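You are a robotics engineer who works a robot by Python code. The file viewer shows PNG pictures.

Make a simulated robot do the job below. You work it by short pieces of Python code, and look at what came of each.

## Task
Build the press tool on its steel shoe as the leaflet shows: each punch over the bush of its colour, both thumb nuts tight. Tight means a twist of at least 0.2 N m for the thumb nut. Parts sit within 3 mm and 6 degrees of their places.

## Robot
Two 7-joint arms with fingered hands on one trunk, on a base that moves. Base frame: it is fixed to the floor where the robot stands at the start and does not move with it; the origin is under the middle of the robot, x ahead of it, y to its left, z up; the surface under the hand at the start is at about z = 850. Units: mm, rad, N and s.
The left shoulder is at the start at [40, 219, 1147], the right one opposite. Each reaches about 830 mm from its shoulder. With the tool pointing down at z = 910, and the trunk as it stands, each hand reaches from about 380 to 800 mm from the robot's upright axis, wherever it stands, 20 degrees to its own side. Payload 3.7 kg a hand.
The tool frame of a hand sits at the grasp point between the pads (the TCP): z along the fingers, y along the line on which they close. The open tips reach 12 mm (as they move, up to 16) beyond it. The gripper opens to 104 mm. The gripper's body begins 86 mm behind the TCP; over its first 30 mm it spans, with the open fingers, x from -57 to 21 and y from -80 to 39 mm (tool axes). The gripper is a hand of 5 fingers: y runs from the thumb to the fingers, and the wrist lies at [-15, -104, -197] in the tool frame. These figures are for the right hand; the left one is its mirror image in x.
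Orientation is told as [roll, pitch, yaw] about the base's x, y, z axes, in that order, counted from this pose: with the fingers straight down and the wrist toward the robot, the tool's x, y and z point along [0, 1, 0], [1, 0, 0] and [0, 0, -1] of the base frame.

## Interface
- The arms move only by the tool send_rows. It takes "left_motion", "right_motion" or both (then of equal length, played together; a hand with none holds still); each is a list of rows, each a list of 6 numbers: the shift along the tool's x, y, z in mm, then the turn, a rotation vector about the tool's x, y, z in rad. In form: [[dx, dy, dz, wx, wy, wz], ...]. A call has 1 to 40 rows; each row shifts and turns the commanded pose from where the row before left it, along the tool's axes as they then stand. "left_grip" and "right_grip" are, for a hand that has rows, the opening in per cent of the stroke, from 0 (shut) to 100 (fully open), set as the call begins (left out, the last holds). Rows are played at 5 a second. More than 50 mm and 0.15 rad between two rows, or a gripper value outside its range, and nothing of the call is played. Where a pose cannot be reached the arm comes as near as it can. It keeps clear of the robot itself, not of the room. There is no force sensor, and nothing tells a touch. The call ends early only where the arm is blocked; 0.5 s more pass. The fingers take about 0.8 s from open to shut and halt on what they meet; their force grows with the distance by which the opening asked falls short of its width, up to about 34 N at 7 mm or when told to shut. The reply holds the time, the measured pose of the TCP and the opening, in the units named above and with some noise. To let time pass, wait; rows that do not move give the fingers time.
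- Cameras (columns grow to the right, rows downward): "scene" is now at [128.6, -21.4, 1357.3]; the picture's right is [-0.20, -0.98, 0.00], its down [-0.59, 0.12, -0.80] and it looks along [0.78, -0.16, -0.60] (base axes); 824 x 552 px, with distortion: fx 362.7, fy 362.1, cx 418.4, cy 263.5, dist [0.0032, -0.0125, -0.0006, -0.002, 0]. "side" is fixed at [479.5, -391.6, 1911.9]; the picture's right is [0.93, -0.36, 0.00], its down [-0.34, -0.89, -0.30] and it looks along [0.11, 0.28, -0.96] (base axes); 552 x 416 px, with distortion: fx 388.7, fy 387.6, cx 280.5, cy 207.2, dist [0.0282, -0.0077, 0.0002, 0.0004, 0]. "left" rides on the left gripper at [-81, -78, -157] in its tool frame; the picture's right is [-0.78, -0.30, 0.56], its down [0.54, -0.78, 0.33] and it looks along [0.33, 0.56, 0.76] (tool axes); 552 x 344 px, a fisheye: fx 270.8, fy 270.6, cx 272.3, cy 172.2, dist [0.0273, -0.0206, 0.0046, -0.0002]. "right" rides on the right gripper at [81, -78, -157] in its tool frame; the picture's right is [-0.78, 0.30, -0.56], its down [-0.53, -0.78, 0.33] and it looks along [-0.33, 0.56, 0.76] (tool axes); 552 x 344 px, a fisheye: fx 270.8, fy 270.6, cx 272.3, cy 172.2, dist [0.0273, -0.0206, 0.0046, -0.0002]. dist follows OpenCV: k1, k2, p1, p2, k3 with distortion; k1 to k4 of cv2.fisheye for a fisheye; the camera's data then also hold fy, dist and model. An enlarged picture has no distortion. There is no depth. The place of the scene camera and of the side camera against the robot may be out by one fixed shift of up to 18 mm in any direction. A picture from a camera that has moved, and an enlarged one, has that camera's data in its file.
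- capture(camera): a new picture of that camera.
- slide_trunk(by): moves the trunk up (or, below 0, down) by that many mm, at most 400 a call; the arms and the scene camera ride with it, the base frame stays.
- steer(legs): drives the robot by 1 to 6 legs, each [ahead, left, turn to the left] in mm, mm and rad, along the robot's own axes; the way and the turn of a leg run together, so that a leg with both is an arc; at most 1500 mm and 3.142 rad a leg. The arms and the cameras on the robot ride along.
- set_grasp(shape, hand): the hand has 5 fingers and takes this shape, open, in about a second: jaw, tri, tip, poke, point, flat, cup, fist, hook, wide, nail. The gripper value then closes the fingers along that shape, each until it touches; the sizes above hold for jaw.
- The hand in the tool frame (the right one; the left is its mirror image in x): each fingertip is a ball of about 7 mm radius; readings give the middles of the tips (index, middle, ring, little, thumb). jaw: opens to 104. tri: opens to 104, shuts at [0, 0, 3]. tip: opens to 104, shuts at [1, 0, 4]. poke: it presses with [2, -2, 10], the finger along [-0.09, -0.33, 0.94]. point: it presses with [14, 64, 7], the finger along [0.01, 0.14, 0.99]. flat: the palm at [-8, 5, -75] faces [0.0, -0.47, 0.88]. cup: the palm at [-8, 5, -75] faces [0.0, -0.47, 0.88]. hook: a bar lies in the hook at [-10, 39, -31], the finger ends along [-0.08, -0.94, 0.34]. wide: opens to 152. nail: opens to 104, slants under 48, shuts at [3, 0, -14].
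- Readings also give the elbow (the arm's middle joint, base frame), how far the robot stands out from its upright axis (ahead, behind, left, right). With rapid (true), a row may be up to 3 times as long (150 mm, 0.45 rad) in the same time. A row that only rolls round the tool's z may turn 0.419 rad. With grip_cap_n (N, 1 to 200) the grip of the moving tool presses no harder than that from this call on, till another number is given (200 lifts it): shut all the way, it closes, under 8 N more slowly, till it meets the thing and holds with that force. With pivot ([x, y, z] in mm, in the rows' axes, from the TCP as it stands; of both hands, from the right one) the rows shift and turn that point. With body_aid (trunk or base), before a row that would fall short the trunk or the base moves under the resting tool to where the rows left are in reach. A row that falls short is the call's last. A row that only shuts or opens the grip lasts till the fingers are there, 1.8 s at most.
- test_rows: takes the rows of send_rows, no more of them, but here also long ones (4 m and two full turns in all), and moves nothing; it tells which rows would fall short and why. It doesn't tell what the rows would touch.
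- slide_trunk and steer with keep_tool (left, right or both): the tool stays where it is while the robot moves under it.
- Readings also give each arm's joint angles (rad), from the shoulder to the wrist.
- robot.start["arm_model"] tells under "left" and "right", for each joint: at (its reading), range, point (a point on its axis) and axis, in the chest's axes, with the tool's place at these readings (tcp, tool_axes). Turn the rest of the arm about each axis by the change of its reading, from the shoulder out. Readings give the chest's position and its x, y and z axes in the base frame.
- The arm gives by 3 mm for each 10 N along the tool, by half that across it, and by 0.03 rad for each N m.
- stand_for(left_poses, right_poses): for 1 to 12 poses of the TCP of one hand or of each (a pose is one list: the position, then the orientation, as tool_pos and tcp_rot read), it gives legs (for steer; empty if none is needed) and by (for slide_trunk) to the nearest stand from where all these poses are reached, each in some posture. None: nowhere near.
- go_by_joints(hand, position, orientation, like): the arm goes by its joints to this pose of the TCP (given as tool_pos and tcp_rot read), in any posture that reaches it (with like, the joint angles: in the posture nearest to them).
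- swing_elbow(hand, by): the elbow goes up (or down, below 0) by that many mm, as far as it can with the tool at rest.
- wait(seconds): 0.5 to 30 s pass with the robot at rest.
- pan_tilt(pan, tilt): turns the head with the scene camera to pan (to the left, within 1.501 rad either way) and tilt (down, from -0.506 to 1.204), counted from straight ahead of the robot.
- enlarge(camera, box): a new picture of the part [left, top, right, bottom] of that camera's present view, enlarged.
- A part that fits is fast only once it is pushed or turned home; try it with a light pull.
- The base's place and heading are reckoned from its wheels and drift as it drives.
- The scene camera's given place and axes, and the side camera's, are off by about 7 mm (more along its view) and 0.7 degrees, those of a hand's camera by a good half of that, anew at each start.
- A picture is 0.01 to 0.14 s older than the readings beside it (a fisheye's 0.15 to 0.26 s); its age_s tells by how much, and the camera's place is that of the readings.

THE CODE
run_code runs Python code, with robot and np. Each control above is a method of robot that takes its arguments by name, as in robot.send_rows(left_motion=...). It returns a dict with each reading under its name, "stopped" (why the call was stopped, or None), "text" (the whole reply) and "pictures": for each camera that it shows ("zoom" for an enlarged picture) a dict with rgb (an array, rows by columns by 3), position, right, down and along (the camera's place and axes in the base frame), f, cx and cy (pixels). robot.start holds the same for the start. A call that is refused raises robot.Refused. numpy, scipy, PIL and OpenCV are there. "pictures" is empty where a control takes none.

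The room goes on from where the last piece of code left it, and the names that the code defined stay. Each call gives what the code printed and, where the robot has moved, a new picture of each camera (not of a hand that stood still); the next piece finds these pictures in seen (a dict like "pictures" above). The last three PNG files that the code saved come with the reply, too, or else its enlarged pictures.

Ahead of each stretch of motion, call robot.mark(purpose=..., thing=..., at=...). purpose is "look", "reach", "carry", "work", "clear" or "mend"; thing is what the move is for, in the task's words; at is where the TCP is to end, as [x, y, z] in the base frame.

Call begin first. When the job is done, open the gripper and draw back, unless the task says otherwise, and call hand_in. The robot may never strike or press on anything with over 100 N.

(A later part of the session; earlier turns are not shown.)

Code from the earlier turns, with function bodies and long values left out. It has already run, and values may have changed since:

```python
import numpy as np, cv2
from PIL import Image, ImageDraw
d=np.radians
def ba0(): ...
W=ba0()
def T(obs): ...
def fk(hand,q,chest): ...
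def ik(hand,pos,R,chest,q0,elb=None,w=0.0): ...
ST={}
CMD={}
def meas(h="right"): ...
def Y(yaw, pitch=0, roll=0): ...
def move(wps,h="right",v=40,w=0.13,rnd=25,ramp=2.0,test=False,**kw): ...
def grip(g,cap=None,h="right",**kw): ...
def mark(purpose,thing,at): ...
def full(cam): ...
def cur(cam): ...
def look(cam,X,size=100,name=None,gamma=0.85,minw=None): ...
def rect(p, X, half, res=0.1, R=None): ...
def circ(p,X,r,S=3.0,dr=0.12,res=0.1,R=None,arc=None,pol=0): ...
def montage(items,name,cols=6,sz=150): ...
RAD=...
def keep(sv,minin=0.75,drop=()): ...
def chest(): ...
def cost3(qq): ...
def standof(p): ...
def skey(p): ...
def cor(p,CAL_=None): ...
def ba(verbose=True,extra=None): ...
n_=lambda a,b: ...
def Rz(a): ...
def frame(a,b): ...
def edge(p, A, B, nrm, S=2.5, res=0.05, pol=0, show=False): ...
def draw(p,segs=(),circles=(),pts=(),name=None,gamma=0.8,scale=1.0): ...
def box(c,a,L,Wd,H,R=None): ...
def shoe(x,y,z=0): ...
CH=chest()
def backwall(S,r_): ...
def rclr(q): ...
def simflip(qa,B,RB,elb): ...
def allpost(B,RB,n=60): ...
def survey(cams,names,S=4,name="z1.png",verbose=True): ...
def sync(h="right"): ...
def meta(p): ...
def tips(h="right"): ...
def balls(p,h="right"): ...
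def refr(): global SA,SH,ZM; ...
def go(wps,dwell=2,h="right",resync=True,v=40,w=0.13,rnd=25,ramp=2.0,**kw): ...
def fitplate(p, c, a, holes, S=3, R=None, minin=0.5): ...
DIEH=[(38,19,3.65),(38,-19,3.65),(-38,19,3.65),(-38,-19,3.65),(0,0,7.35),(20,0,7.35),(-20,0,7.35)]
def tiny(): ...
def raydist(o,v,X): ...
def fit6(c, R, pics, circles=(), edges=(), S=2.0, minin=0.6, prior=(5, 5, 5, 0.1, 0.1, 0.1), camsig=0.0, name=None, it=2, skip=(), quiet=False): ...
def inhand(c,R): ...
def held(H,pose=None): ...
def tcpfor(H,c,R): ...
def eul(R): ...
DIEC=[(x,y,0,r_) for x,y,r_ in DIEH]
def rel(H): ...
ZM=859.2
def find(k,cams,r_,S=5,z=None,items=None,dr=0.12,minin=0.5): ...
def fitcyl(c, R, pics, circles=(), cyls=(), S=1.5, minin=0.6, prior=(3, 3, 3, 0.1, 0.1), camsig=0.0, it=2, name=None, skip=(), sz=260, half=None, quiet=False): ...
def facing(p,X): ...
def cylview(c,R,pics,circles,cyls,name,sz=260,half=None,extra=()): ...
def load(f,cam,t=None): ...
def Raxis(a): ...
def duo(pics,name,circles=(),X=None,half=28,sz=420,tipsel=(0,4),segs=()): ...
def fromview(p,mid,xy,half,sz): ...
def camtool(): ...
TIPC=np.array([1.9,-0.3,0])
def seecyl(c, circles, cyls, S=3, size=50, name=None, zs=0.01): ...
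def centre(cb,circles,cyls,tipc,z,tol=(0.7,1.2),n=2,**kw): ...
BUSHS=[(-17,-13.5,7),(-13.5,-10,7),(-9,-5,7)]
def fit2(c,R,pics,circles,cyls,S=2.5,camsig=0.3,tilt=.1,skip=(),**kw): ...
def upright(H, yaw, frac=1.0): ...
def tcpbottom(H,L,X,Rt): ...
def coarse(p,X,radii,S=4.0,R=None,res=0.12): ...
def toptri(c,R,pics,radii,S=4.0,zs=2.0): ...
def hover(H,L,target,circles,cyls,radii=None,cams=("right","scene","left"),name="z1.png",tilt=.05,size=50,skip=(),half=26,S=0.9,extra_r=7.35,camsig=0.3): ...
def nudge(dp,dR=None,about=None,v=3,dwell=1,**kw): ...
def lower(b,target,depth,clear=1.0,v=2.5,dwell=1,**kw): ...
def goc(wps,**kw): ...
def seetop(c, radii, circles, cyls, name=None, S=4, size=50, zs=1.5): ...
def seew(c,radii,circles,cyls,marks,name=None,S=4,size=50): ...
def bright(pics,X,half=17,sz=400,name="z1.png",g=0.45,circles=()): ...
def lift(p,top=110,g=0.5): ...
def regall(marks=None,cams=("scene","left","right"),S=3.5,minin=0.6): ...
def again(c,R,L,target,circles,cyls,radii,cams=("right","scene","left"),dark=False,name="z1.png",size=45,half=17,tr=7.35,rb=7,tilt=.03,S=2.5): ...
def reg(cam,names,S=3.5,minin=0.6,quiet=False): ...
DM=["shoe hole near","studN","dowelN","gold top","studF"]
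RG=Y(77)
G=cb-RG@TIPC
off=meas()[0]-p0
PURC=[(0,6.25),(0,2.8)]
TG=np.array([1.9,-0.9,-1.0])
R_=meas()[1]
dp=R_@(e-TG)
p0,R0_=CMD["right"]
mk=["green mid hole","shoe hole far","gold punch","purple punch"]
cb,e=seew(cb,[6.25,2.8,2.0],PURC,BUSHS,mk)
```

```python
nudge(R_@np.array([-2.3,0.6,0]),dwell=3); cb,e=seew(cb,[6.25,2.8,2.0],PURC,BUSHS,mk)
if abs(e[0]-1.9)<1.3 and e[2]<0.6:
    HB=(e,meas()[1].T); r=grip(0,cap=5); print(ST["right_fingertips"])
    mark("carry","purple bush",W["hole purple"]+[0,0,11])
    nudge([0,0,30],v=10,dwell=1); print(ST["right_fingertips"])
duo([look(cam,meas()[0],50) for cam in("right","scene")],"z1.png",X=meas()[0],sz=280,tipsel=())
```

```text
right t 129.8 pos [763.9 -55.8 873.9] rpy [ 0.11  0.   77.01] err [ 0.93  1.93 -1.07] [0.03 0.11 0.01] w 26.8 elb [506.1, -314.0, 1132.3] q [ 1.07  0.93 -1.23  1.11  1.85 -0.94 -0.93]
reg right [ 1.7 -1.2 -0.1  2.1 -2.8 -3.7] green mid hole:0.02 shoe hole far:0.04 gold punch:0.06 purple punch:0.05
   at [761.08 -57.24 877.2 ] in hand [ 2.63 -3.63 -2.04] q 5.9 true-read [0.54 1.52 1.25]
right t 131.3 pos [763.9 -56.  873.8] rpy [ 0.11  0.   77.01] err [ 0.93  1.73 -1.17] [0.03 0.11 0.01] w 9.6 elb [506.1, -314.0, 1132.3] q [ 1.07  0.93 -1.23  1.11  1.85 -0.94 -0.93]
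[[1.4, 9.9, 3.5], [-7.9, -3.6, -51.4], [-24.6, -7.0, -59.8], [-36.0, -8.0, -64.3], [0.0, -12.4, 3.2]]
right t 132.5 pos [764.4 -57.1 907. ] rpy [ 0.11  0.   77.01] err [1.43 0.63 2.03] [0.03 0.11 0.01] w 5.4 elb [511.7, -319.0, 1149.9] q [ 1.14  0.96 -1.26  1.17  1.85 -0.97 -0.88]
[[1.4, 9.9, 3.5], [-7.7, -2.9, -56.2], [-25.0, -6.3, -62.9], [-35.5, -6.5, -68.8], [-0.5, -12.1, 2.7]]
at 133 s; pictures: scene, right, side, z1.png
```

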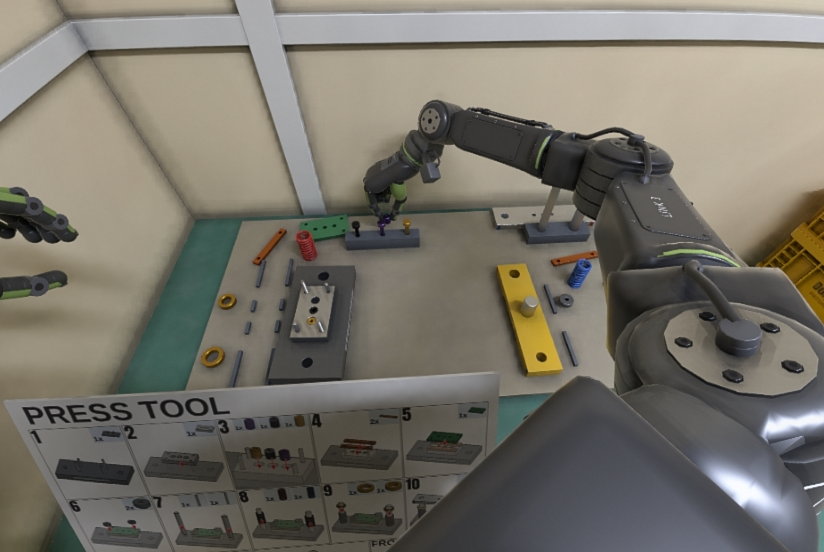

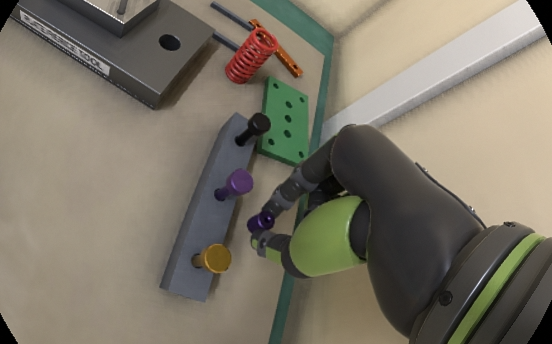

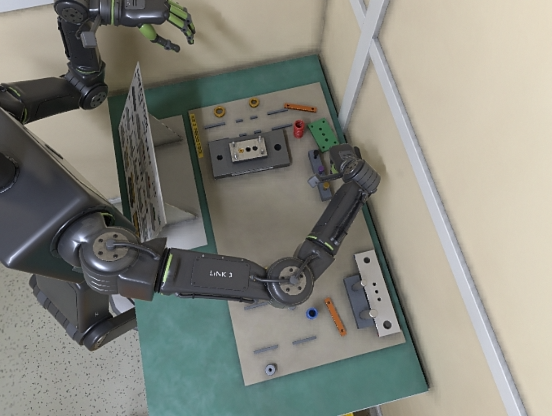

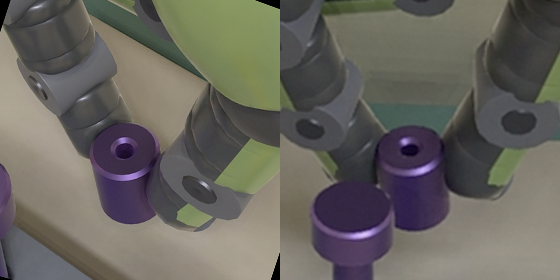

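```python
import inspect
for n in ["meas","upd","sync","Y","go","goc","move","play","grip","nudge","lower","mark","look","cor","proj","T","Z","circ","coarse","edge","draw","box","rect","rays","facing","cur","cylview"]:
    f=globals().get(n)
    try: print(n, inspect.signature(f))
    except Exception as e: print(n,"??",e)
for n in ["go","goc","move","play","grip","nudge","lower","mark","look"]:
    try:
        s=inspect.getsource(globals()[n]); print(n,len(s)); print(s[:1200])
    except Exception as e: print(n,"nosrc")
print(HB, PURC, BUSHS, W["hole purple"], meas(), CMD)
print({k:np.round(v,1).tolist() for k,v in W.items()}); print(RAD)
```

```text
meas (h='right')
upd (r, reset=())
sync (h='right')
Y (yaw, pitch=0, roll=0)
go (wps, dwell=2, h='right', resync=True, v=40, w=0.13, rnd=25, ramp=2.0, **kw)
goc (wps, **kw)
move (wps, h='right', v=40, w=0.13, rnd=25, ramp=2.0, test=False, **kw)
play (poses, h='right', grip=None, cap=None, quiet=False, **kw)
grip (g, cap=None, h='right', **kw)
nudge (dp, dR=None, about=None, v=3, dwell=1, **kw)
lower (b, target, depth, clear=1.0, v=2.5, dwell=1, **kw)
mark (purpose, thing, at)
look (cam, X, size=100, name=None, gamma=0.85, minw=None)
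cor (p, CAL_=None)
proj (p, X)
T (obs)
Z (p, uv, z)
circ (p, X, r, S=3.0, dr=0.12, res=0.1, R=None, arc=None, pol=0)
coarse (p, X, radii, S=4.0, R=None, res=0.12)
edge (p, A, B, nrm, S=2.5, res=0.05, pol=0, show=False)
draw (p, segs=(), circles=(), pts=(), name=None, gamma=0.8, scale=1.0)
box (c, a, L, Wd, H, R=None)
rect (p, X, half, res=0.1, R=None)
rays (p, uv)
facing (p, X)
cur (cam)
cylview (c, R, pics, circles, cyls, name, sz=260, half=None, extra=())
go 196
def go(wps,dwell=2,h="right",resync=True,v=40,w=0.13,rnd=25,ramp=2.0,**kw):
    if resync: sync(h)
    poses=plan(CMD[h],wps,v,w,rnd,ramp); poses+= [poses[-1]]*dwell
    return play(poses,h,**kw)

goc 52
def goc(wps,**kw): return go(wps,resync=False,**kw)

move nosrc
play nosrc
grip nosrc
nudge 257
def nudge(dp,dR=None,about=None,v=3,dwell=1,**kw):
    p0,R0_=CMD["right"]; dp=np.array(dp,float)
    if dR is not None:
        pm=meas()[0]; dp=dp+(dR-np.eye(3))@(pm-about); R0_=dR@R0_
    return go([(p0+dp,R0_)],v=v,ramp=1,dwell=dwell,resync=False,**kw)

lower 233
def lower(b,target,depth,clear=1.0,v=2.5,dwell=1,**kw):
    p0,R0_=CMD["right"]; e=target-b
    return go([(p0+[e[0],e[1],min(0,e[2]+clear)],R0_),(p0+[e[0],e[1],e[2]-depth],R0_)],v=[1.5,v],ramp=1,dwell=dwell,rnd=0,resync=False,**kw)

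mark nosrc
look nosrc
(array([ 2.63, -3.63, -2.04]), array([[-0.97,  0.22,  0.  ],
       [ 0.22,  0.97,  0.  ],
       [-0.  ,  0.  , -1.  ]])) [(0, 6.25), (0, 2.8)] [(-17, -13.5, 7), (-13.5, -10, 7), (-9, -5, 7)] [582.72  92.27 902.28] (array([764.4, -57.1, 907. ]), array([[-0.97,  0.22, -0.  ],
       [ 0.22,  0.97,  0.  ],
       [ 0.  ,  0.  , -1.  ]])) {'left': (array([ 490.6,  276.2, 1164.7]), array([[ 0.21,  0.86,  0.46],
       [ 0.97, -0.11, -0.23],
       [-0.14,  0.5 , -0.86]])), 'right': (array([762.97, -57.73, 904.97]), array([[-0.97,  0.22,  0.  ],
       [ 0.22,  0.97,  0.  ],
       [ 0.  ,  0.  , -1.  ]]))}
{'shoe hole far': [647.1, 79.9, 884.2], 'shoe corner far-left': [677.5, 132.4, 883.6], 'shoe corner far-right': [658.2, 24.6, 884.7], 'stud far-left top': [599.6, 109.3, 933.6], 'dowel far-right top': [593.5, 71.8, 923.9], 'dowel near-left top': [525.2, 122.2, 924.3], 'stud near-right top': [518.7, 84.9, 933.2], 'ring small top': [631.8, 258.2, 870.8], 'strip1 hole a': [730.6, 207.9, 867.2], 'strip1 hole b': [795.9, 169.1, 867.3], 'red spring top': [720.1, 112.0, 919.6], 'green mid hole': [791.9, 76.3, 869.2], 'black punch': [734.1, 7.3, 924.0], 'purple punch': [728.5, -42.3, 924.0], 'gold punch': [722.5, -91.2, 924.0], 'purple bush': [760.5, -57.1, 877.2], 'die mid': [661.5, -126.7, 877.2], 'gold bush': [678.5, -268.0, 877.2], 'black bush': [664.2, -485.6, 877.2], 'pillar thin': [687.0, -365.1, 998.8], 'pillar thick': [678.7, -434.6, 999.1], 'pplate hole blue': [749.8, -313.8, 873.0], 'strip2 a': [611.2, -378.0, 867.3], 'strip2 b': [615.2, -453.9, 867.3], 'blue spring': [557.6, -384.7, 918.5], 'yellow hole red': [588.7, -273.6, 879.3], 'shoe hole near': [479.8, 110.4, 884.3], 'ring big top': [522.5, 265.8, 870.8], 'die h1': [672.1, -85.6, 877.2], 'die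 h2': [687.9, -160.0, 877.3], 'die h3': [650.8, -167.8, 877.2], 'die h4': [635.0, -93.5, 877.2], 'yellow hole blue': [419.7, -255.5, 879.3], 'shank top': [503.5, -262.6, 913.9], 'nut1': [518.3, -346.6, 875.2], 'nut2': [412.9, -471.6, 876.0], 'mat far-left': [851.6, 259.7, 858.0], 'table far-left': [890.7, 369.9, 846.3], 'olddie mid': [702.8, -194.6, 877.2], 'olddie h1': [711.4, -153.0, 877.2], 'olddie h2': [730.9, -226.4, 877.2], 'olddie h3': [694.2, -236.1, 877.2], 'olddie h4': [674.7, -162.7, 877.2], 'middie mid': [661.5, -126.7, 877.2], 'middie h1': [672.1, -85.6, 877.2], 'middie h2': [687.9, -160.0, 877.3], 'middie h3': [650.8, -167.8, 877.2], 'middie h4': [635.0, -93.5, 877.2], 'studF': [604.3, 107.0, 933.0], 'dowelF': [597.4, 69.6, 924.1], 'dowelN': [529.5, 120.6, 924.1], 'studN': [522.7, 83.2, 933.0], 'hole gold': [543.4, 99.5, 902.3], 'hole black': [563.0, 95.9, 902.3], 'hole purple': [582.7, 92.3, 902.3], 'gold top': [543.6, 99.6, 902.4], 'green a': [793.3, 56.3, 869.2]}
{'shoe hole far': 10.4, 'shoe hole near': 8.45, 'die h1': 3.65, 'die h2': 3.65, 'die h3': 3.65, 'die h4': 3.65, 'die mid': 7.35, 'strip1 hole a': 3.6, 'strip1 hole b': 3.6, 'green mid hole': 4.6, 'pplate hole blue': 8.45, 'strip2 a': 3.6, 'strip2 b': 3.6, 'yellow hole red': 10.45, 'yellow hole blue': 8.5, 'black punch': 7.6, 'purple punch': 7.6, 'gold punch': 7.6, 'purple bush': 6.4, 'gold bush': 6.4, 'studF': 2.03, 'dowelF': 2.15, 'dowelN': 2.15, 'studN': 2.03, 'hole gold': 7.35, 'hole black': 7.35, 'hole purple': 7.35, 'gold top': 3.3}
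at 133 s; pictures: none, as the robot has not moved
```

```python
print(np.round(ST["right_fingertips"],1)); print(list(ST.keys()))
for yaw in (60,70,81,90,100):
    Rt=Y(yaw); p=tcpbottom((HB[0],Rt.T),18,W["hole purple"]-[0,0,4],Rt)
    tp=np.array([p+Rt@np.array(t) for t in ST["right_fingertips"]])
    print(yaw,p, [ (k,np.round(Rt.T@(W[k]-p),0).tolist()) for k in ("studF","dowelF")])
p=look("right",meas()[0],120,"z1.png"); p=look("scene",meas()[0]+[0,0,30],160,"z2.png")
```

```text
[[  1.4   9.9   3.5]
 [ -7.7  -2.9 -56.2]
 [-25.   -6.3 -62.9]
 [-35.5  -6.5 -68.8]
 [ -0.5 -12.1   2.7]]
['stopped', 'clock', 'left_tool_pos', 'left_tcp_rot', 'left_grip_width', 'left_shape', 'left_fingertips', 'left_joint angles', 'left_elbow', 'right_tool_pos', 'right_tcp_rot', 'right_grip_width', 'right_shape', 'right_fingertips', 'right_joint angles', 'right_elbow', 'trunk travel left (down, up)', 'robot x, y, heading', 'stands out', 'chest position', 'chest axes', 'head pan, tilt', 'arm_model', "left joints allow a turn about the tool's z of", 'stopped in row 2 (left hand)', 'stopped (left hand)', "right joints allow a turn about the tool's z of"]
60 [586.81  94.1  914.24] [('studF', [-9.0, 20.0, -19.0]), ('dowelF', [-21.0, -16.0, -10.0])]
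70 [586.43  94.79 914.24] [('studF', [-13.0, 18.0, -19.0]), ('dowelF', [-19.0, -20.0, -10.0])]
81 [585.88  95.45 914.24] [('studF', [-16.0, 14.0, -19.0]), ('dowelF', [-15.0, -24.0, -10.0])]
90 [585.34  95.9  914.24] [('studF', [-19.0, 11.0, -19.0]), ('dowelF', [-12.0, -26.0, -10.0])]
100 [584.67  96.3  914.24] [('studF', [-21.0, 7.0, -19.0]), ('dowelF', [-8.0, -28.0, -10.0])]
at 133 s; pictures: z1.png, z2.png
```

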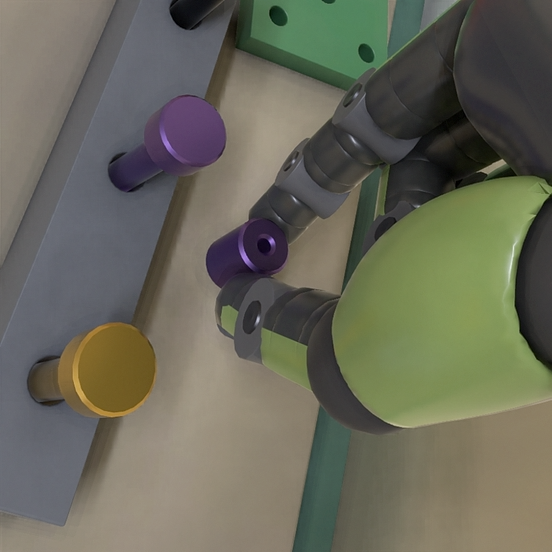

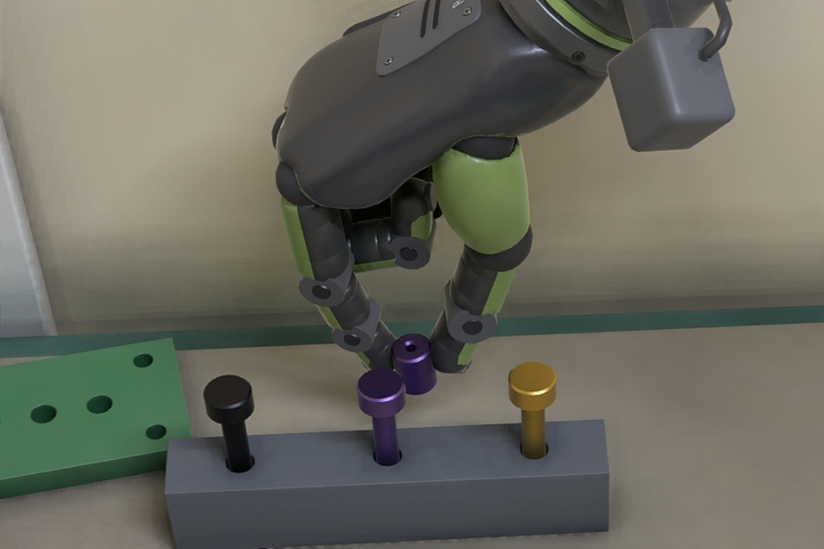

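```python
Rt=Y(81); L=18
HB=(np.array([2.6,-3.0,-2.0]),HB[1])
p1=tcpbottom(HB,L,W["hole purple"]+[0,0,5.5],Rt)-[1.2,2.5,1.0]
p0=meas()[0]
mark("carry","purple bush",p1)
r=go([(np.array([762,-55,950.]),Y(77)),(np.array([p1[0]+20,p1[1]-12,955.]),Rt),(np.array([p1[0],p1[1],950.]),Rt),(p1,Rt)],v=[25,40,15,10],rnd=15,dwell=3)
print(meas()[0],p1)
regall(DM)
c,R=held(HB,camtool()); 
c,R,b=again(c,R,18,W["hole purple"],PURC,BUSHS,[6.25,2.8,2.0],dark=True,S=3.5)
```

```text
right t 136.0 pos [582.4  95.6 920.3] rpy [-0.17  0.23 80.79] err [-2.12  3.26 -2.48] [-0.25 -0.13 -0.21] w 5.4 elb [519.3, -296.1, 1146.7] q [ 1.18  0.88 -1.42  1.86  1.26 -0.85  0.04]
[582.4  95.6 920.3] [584.52  92.34 922.78]
reg scene [ 0.   0.2  0.3 -0.2  0.6 -0.1] shoe hole near:0.05 studN:0.08 dowelN:0.18 gold top:0.08
reg left [ 0.2  0.5  1.8  1.  -3.5  0.6] shoe hole near:0.06 studN:0.02 dowelN:0.31 gold top:0.11
reg right [ 1.4 -0.5 -0.1 -0.4  0.2 -0.7] shoe hole near:0.04 studN:0.10 dowelN:0.13 gold top:0.39
  top [578.02  96.1  923.15] moved [-2.28  2.54 -0.19] ['0.17/q5', '0.29/q4', '0.07/q4']
  bottom minus target [-4.36  3.34  2.95] tilt [-0.54  1.46]
at 136 s; pictures: scene, right, side, z1.png
```

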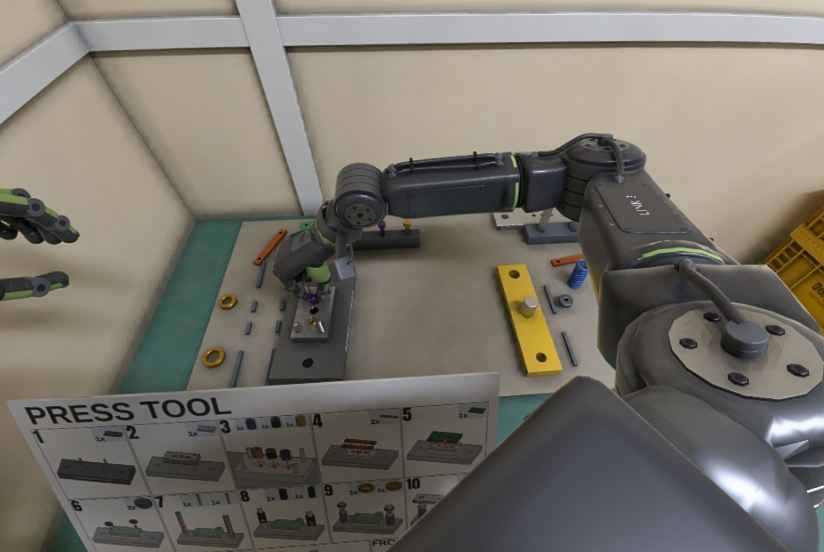

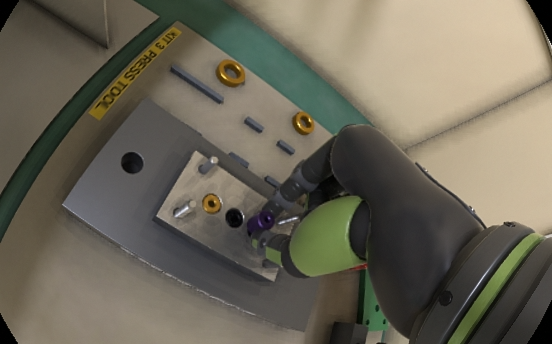

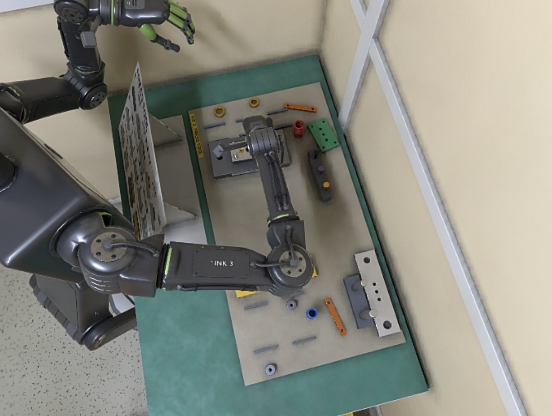

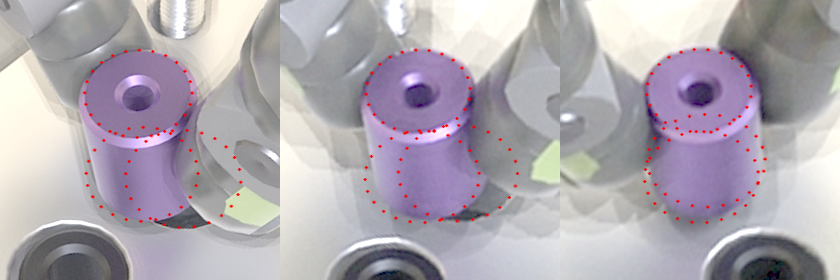

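```python
e=W["hole purple"]-b
nudge([e[0],e[1],-0.7],v=2.5,dwell=3)
regall(DM)
c,R,b=again(c+[e[0],e[1],-0.7],np.eye(3),18,W["hole purple"],PURC,BUSHS,[6.25,2.8,2.0],dark=True,S=3)
```

```text
right t 137.5 pos [587.6  90.8 920.6] rpy [-0.17  0.23 80.79] err [-1.28  1.8  -1.48] [-0.25 -0.13 -0.21] w 5.4 elb [520.2, -299.1, 1149.3] q [ 1.18  0.89 -1.42  1.85  1.28 -0.85  0.01]
reg scene [ 0.2  0.2  0.2 -0.1  0.4 -0.4] shoe hole near:0.06 dowelN:0.19 gold top:0.05 studF:0.04
reg left [ 0.3  0.4  1.6  1.1 -4.3  0.8] shoe hole near:0.07 studN:0.03 dowelN:0.25 gold top:0.12
reg right [-0.4 -0.9  0.4  0.1 -0.3 -1.4] shoe hole near:0.04 studN:0.07 dowelN:0.14 gold top:0.30 studF:0.03
  top [582.56  92.57 922.3 ] moved [ 0.01 -0.17 -0.22] ['0.24/q4', '0.39/q4', '0.07/q4']
  bottom minus target [-0.18 -0.28  2.41] tilt [0.6  2.44]
at 138 s; pictures: scene, right, side, z1.png
```

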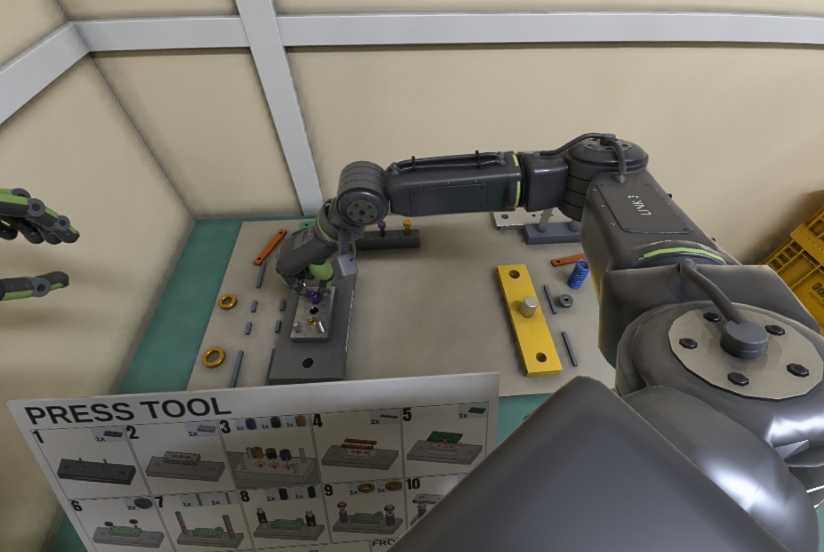

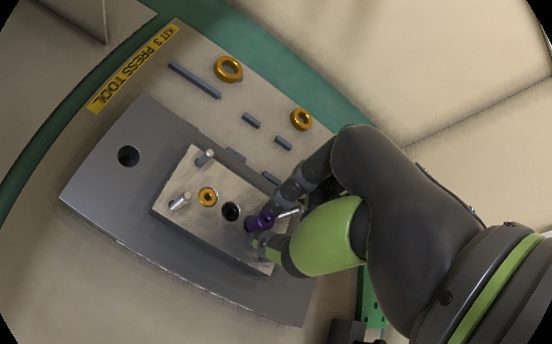

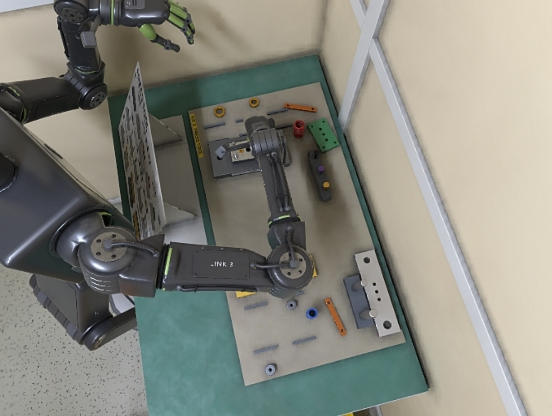

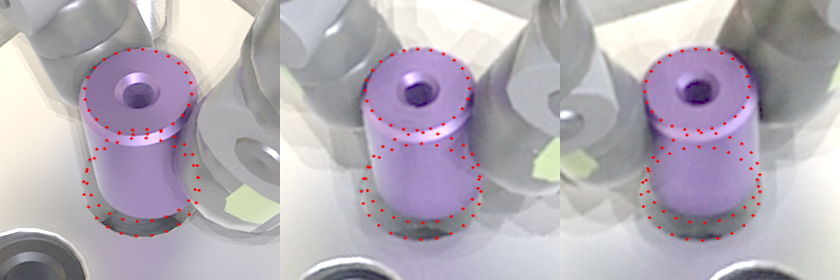

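```python
nudge([0.1,0,-6.3],v=2.5,dwell=3)
regall(DM)
c,R,b=again(c+[0,0,-6],np.eye(3),18,W["hole purple"],PURC,[(-12,-9,7),(-9,-5,7)],[6.25,2.8,2.0],dark=True,S=3)
```

```text
right t 139.0 pos [587.8  93.2 914.9] rpy [-0.17  0.11 80.79] err [-1.18  4.2  -0.88] [-0.14 -0.15 -0.21] w 5.3 elb [518.1, -296.5, 1142.8] q [ 1.17  0.89 -1.42  1.84  1.28 -0.84  0.01]
reg scene [ 0.1  0.2  0.2 -0.3  0.5  0.2] shoe hole near:0.06 dowelN:0.17 gold top:0.08
reg left [ 0.   0.3  1.7  1.  -3.2  0.5] shoe hole near:0.05 dowelN:0.34 gold top:0.10
reg right [ 0.6 -1.5 -0.1 -0.3  0.4  0.3] shoe hole near:0.06 studN:0.09 dowelN:0.14 gold top:0.25
  top [582.78  93.07 917.33] moved [0.05 0.3  0.65] ['0.03/q4', '0.05/q4', '0.06/q4']
  bottom minus target [ 0.09 -0.17 -2.59] tilt [0.39 3.53]
at 139 s; pictures: scene, right, side, z1.png
```

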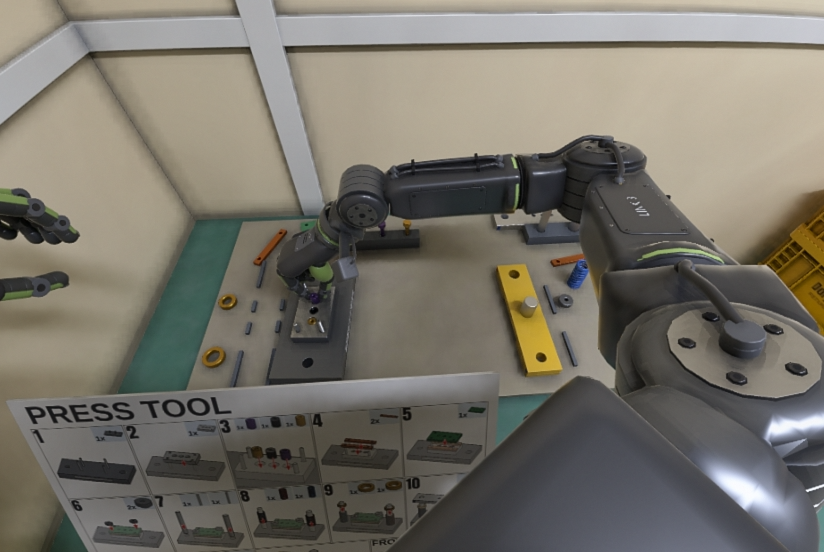

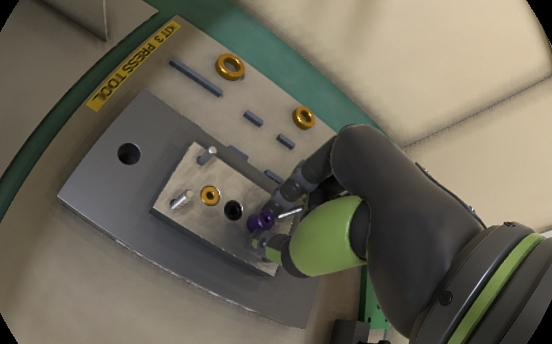

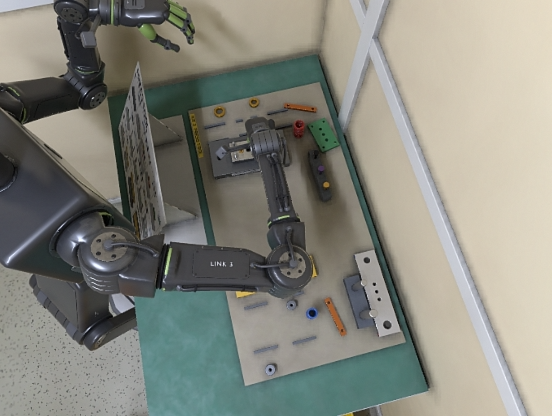

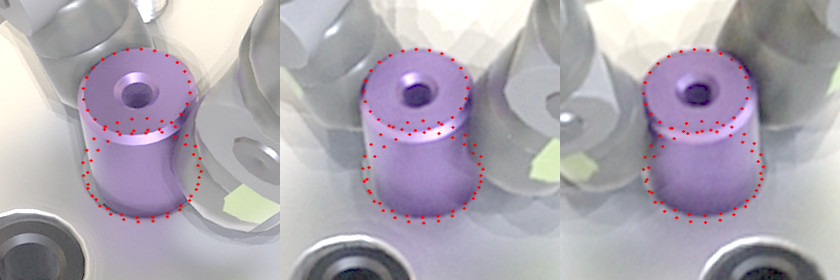

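```python
mark("clear","purple bush",meas()[0])
grip(22)
regall(DM)
pics=[look(cam,W["hole purple"],60) for cam in ("right","scene","left")]
bright(pics,W["hole purple"],half=20,sz=300,circles=[(W["hole purple"],7.35)])
```

```text
right t 140.3 pos [587.9  90.8 912. ] rpy [-0.17  0.23 80.79] err [-1.08  1.8  -3.78] [-0.25 -0.13 -0.21] w 27.9 elb [518.1, -296.5, 1142.8] q [ 1.17  0.89 -1.42  1.84  1.28 -0.84  0.01]
reg scene [ 0.   0.1  0.  -0.1  0.6  0.3] shoe hole near:0.02 studN:0.07 gold top:0.08
reg left [ 0.2  0.2  1.5  0.7 -4.7  0.5] shoe hole near:0.04 dowelN:0.39 gold top:0.11
reg right [ 1.6 -0.3  0.4 -0.7  0.7 -1. ] shoe hole near:0.03 studN:0.10 dowelN:0.13 gold top:0.26
at 140 s; pictures: scene, right, side, z1.png
```

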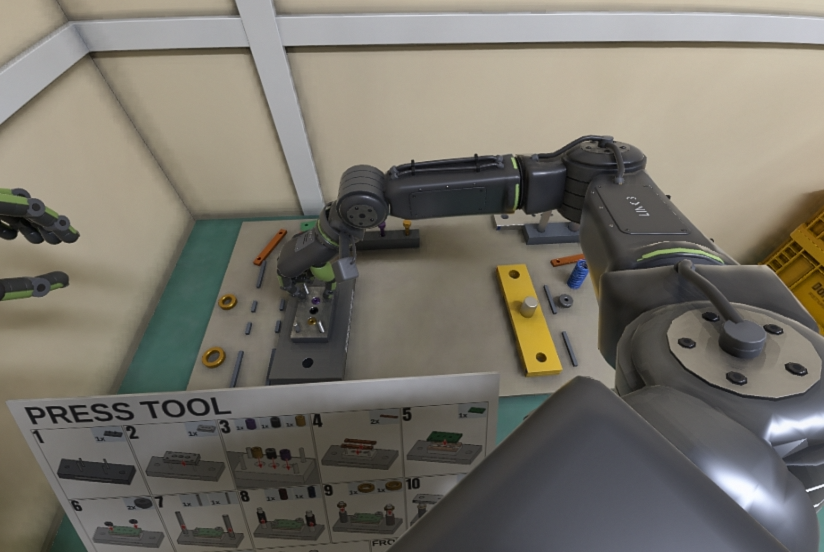

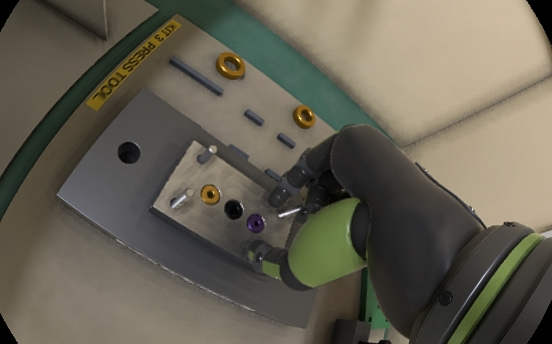

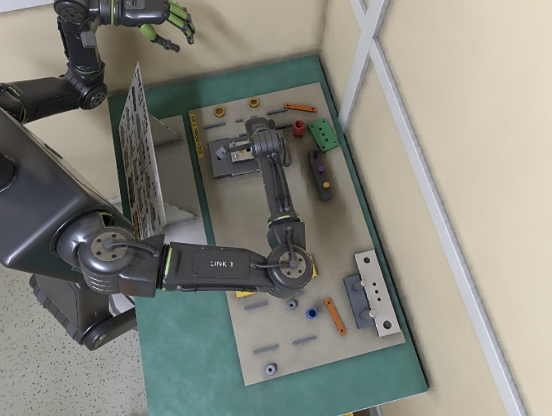

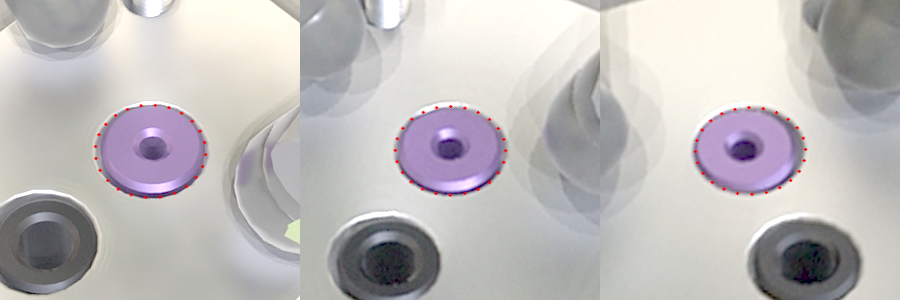

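```python
r=robot.enlarge(camera="scene",box=[290,395,500,500]); Image.fromarray(r["pictures"]["zoom"]["rgb"]).save("z1.png")
S1=(W["strip1 hole a"]+W["strip1 hole b"])/2
p=look("left",S1,170,"z2.png"); p=look("scene",S1,170,"z3.png")
```

```text
at 140 s; pictures: z1.png, z2.png, z3.png
```

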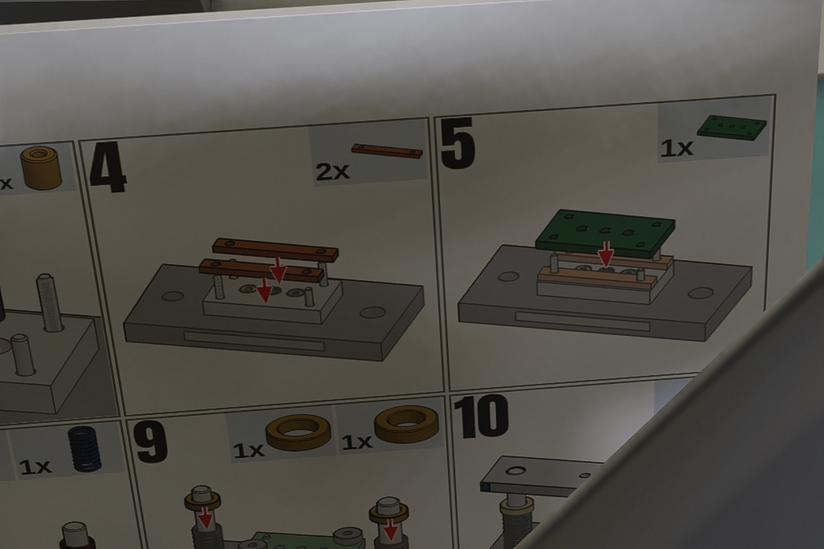

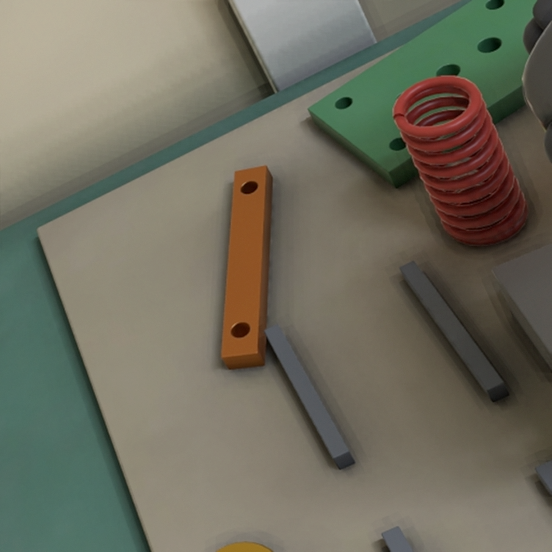

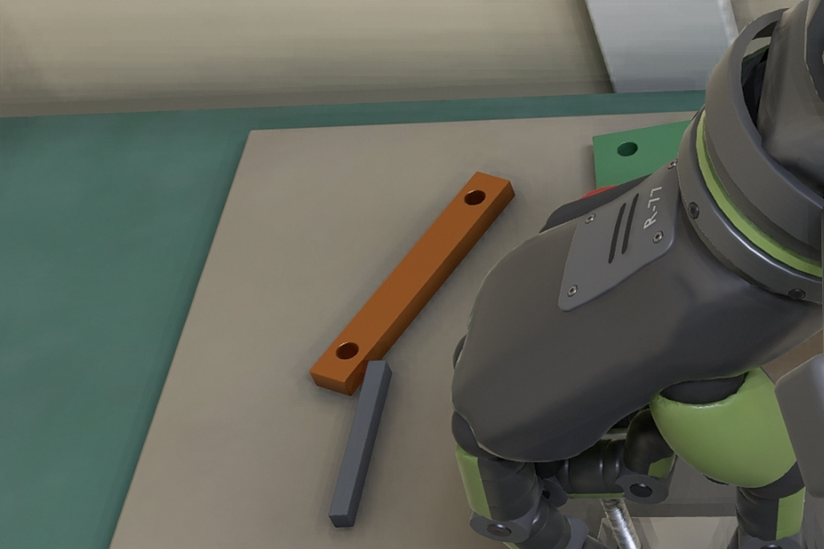

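```python
print(DIEH,DIEC)
pl=look("left",S1,130); ps=look("scene",S1,130)
obs={}
for k in ("strip1 hole a","strip1 hole b"):
    o=[]
    for cam in ("left","scene"):
        p=look(cam,W[k],40); m=circ(p,W[k],3.6,S=4,dr=0.1); print(k,cam,m["X"],m.get("r"),m["inl"]); o.append((p,m["uv"]))
    print(T(o))
print(m.keys())
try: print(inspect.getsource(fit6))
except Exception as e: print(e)
```

```text
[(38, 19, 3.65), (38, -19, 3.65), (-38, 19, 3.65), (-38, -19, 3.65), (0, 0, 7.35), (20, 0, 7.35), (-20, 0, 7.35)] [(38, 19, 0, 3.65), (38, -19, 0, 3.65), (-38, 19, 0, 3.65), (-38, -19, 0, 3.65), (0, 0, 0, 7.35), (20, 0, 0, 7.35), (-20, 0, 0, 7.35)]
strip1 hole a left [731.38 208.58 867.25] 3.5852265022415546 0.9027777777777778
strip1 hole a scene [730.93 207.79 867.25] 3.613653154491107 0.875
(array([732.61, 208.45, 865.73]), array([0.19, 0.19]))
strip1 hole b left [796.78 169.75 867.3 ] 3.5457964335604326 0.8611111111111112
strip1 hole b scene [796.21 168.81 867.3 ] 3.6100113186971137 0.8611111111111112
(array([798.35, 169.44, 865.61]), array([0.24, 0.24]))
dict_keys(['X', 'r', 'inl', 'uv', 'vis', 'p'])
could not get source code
at 140 s; pictures: 1018_zoom.png, 1019_zoom.png, 1020_zoom.png
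```

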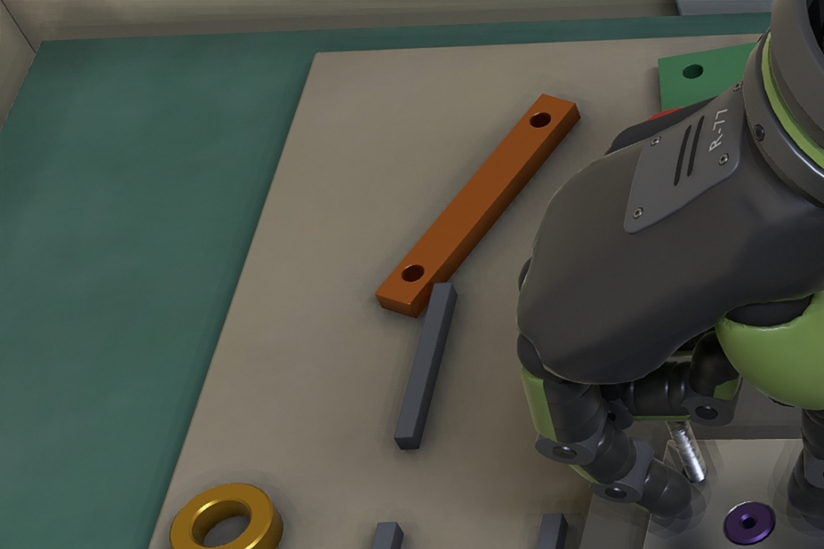

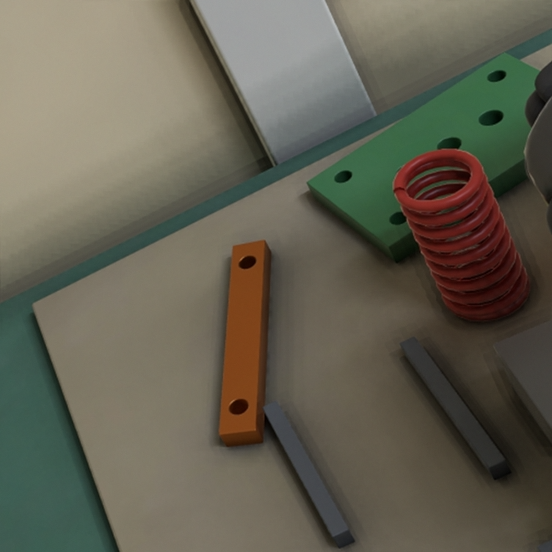

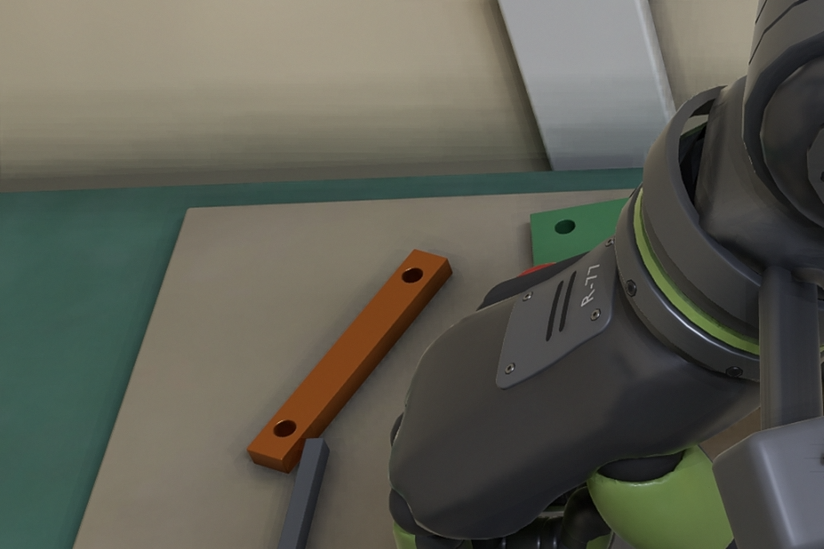

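```python
A_=np.array([732.3,208.4,866.0]);B_=np.array([797.9,169.4,866.0]); S1=(A_+B_)/2; a1=np.arctan2(*(B_-A_)[[1,0]]); print(S1,np.degrees(a1),np.linalg.norm(B_-A_))
ims=[]
for cam in ("left","scene"):
    p=look(cam,S1,110); im=rect(p,S1,60,0.125,Rz(a1)); n=im.shape[0]//2
    im=(255*(im/255.)**0.7).astype(np.uint8).copy()
    for x in range(-50,51,10): cv2.line(im,(n+x*8,n-120),(n+x*8,n-100),(0,255,255),1)
    for y in range(-10,11,5): cv2.line(im,(20,n+y*8),(60,n+y*8),(0,255,255),1)
    ims.append(im[n-160:n+160])
    for nm,a,b,nr in (("y+",[-30,7,0],[30,7,0],[0,1,0]),("y-",[-25,-7,0],[30,-7,0],[0,-1,0]),("x+",[49,-5,0],[49,5,0],[1,0,0]),("x-",[-49,-5,0],[-49,5,0],[-1,0,0])):
        print(cam,nm,edge(p,S1+Rz(a1)@a,S1+Rz(a1)@b,Rz(a1)@nr,S=2.5))
Image.fromarray(np.vstack(ims)).save("z1.png")
```

```text
[765.1 188.9 866. ] -30.7319995867708 76.31749471779065
left y+ [(0.3, -3.4), (1.1, 1.7), (1.5, 1.3)]
left y- [(-0.4, -3.7), (2.35, 2.0), (0.35, -1.3)]
left x+ [(1.0, 3.8)]
left x- [(1.1, -4.3)]
scene y+ [(-0.45, 4.2)]
scene y- [(0.25, -6.1)]
scene x+ [(0.55, 5.5)]
scene x- [(1.25, -4.6)]
at 140 s; pictures: z1.png
```

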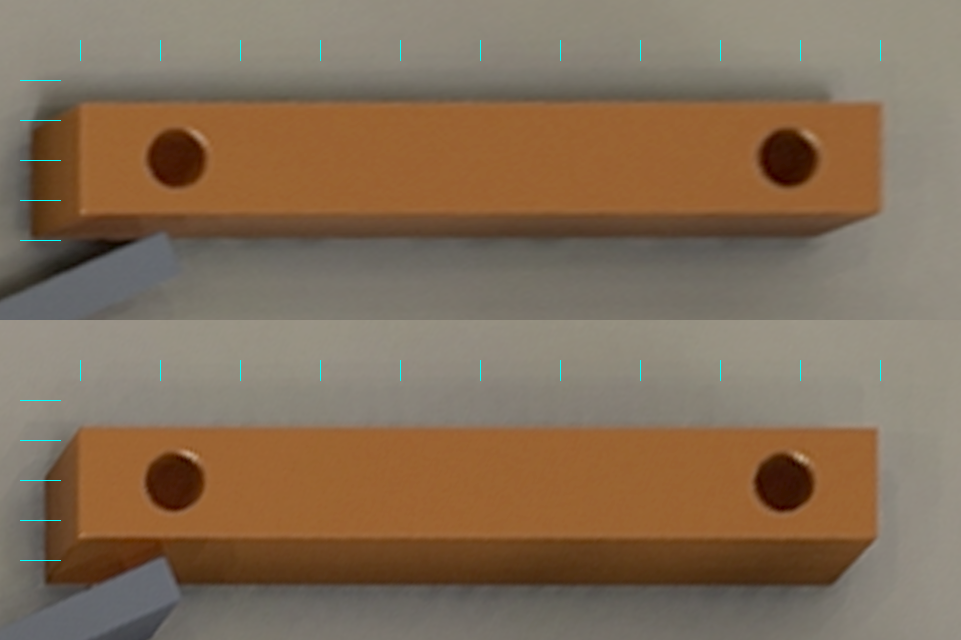

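```python
tiny()
p0,R0=meas()
ya=np.degrees(a1)+90
Rt=Y(ya); 
hv=np.r_[S1[:2]-(Rt@[3,0,0])[:2],935]
print(ya,hv)
print(move([(p0+[0,0,45],R0),(hv+[-60,-40,35],Y(65)),(hv,Rt),(np.r_[hv[:2],850],Rt)],test=True))
q=np.array(ST["right_joint angles"])
for z in (935,852):
    s=ik("right",np.r_[hv[:2],z],Rt,CH,q); print(s)
```

```text
59.2680004132292 [767.03 191.2  935.  ]
16 right hand would fall short: row 11, 12, 13, 14, 15 (row 11: the arm is stretched; short by 19.0 mm and 0.105 rad; no clear posture reaches the last pose from here; it does with the base 200.0 mm ahead and 0.0 to the left; with body_aid the robot looks for a place from which the rows are in reach)
right fingertips at the last pose, as now bent (base frame): [[750.0, 205.0, 845.0], [774.0, 197.0, 897.0], [786.0, 207.0, 904.0], [794.0, 215.0, 911.0], [779.0, 181.0, 846.0]]
{'stopped': None, 'text': 'right hand would fall short: row 11, 12, 13, 14, 15 (row 11: the arm is stretched; short by 19.0 mm and 0.105 rad; no clear posture reaches the last pose from here; it does with the base 200.0 mm ahead and 0.0 to the left; with body_aid the robot looks for a place from which the rows are in reach)\nright fingertips at the last pose, as now bent (base frame): [[750.0, 205.0, 845.0], [774.0, 197.0, 897.0], [786.0, 207.0, 904.0], [794.0, 215.0, 911.0], [779.0, 181.0, 846.0]]', 'right hand would fall short': 'row 11, 12, 13, 14, 15 (row 11: the arm is stretched; short by 19.0 mm and 0.105 rad; no clear posture reaches the last pose from here; it does with the base 200.0 mm ahead and 0.0 to the left; with body_aid the robot looks for a place from which the rows are in reach)', 'right fingertips at the last pose, as now bent (base frame)': [[750.0, 205.0, 845.0], [774.0, 197.0, 897.0], [786.0, 207.0, 904.0], [794.0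, 215.0, 911.0], [779.0, 181.0, 846.0]], 'pictures': {}}
(array([ 1.44,  0.06, -1.58,  0.13,  2.17, -1.51, -1.95]), np.float64(72.46927514463843), array([[ 205.44, -118.73, 1227.3 ],
       [ 236.23, -179.92, 1227.3 ],
       [ 322.91, -142.59, 1214.82],
       [ 517.13,  -37.2 , 1185.17],
       [ 607.08,   -6.68, 1172.7 ],
       [ 776.42,   94.65, 1146.2 ],
       [ 758.08,  119.54, 1100.66]]))
(array([ 1.31,  0.06, -1.47,  0.13,  2.05, -1.4 , -2.01]), np.float64(85.28611633829358), array([[ 205.44, -118.73, 1227.3 ],
       [ 236.23, -179.92, 1227.3 ],
       [ 320.71, -143.4 , 1202.95],
       [ 510.2 ,  -39.79, 1147.61],
       [ 597.78,  -10.16, 1122.48],
       [ 763.13,   89.58, 1073.95],
       [ 746.08,  114.71, 1028.05]]))
at 140 s; pictures: scene, side, t.png
```

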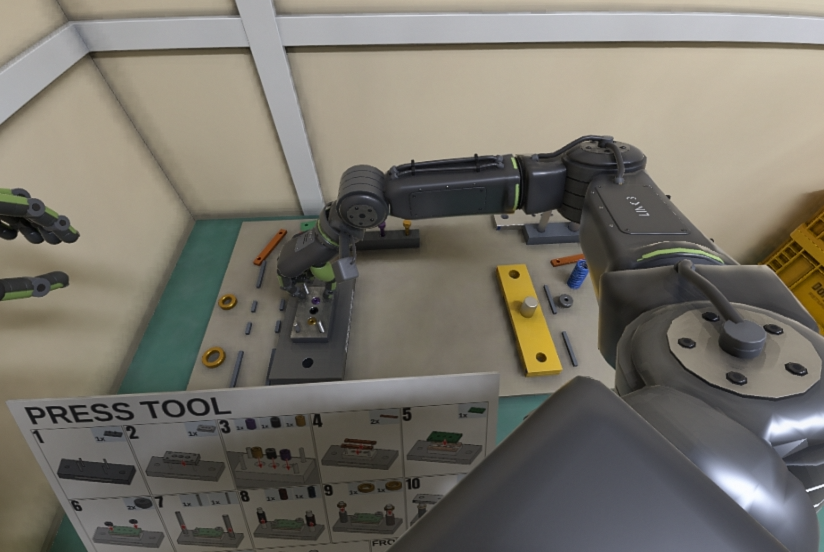

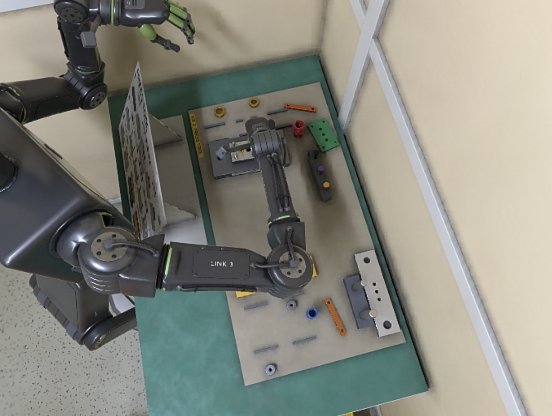

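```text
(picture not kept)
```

```python
tiny()
print(CH, ST["chest position"], ST["chest axes"], ST["trunk travel left (down, up)"], ST["stands out"])
am=robot.start["arm_model"]["right"]
print(am if len(str(am))<2500 else str(am)[:2500])
print(q, fk("right",q,CH))
pos=np.r_[hv[:2],852]
print(robot.stand_for(right_poses=[list(pos)+[0,0,np.radians(ya)]])["text"])
```

```text
(array([ 103.9,   -1. , 1226.7]), np.float64(0.4661073535928004)) [103.1, -1.9, 1226.6] [[0.8933, 0.4494, -0.0024], [-0.4494, 0.8933, 0.0007], [0.0024, 0.0005, 1.0]] [-462.0, 9.0] [541.0, 294.0, 344.0, 523.0]
{'at': [2.10295, 0.80617, -1.58528, 1.57778, -1.65091, 1.47428, -2.36562], 'range': [[-1.15192, 2.96706], [-0.40143, 2.56563], [-2.56563, 2.56563], [0.03491, 2.51327], [-2.86234, 2.86234], [-2.00713, 2.00713], [-3.00197, 3.00197]], 'point': [[37.8, -150.8, 0.6], [37.8, -219.3, 0.6], [94.5, -288.0, 34.2], [239.4, -434.4, 119.5], [309.9, -383.4, 159.6], [434.2, -244.6, 229.8], [467.4, -244.6, 185.9]], 'axis': [[0.0, -1.0, -0.0001], [0.509, 0.0001, -0.8608], [0.5959, -0.7217, 0.3523], [-0.5, 0.0099, 0.866], [0.6243, 0.6972, 0.3524], [-0.5583, 0.7138, -0.423], [0.6041, 0.0002, -0.7969]], 'slides': [False, False, False, False, False, False, False], 'tcp': [539.2, -229.5, 32.8], 'tool_axes': [[-0.0001, 1.0, 0.0002], [1.0, 0.0001, 0.0028], [0.0028, 0.0002, -1.0]]}
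[ 1.17  0.89 -1.42  1.84  1.28 -0.84  0.01] (array([587.13,  90.86, 916.64]), array([[-0.99,  0.16,  0.01],
       [ 0.16,  0.99, -0.  ],
       [-0.01, -0.  , -1.  ]]), array([[ 205.44, -118.73, 1227.3 ],
       [ 236.23, -179.92, 1227.3 ],
       [ 318.91, -220.93, 1203.93],
       [ 519.72, -298.59, 1146.05],
       [ 553.15, -209.9 , 1132.07],
       [ 584.09,  -14.02, 1114.23],
       [ 589.68,   18.56, 1070.23]]))
legs: [[75.0, 150.0, 0.0], [0.0, 0.0, 0.262]]
by: 0.0
at 140 s; pictures: scene, side, t.png
```

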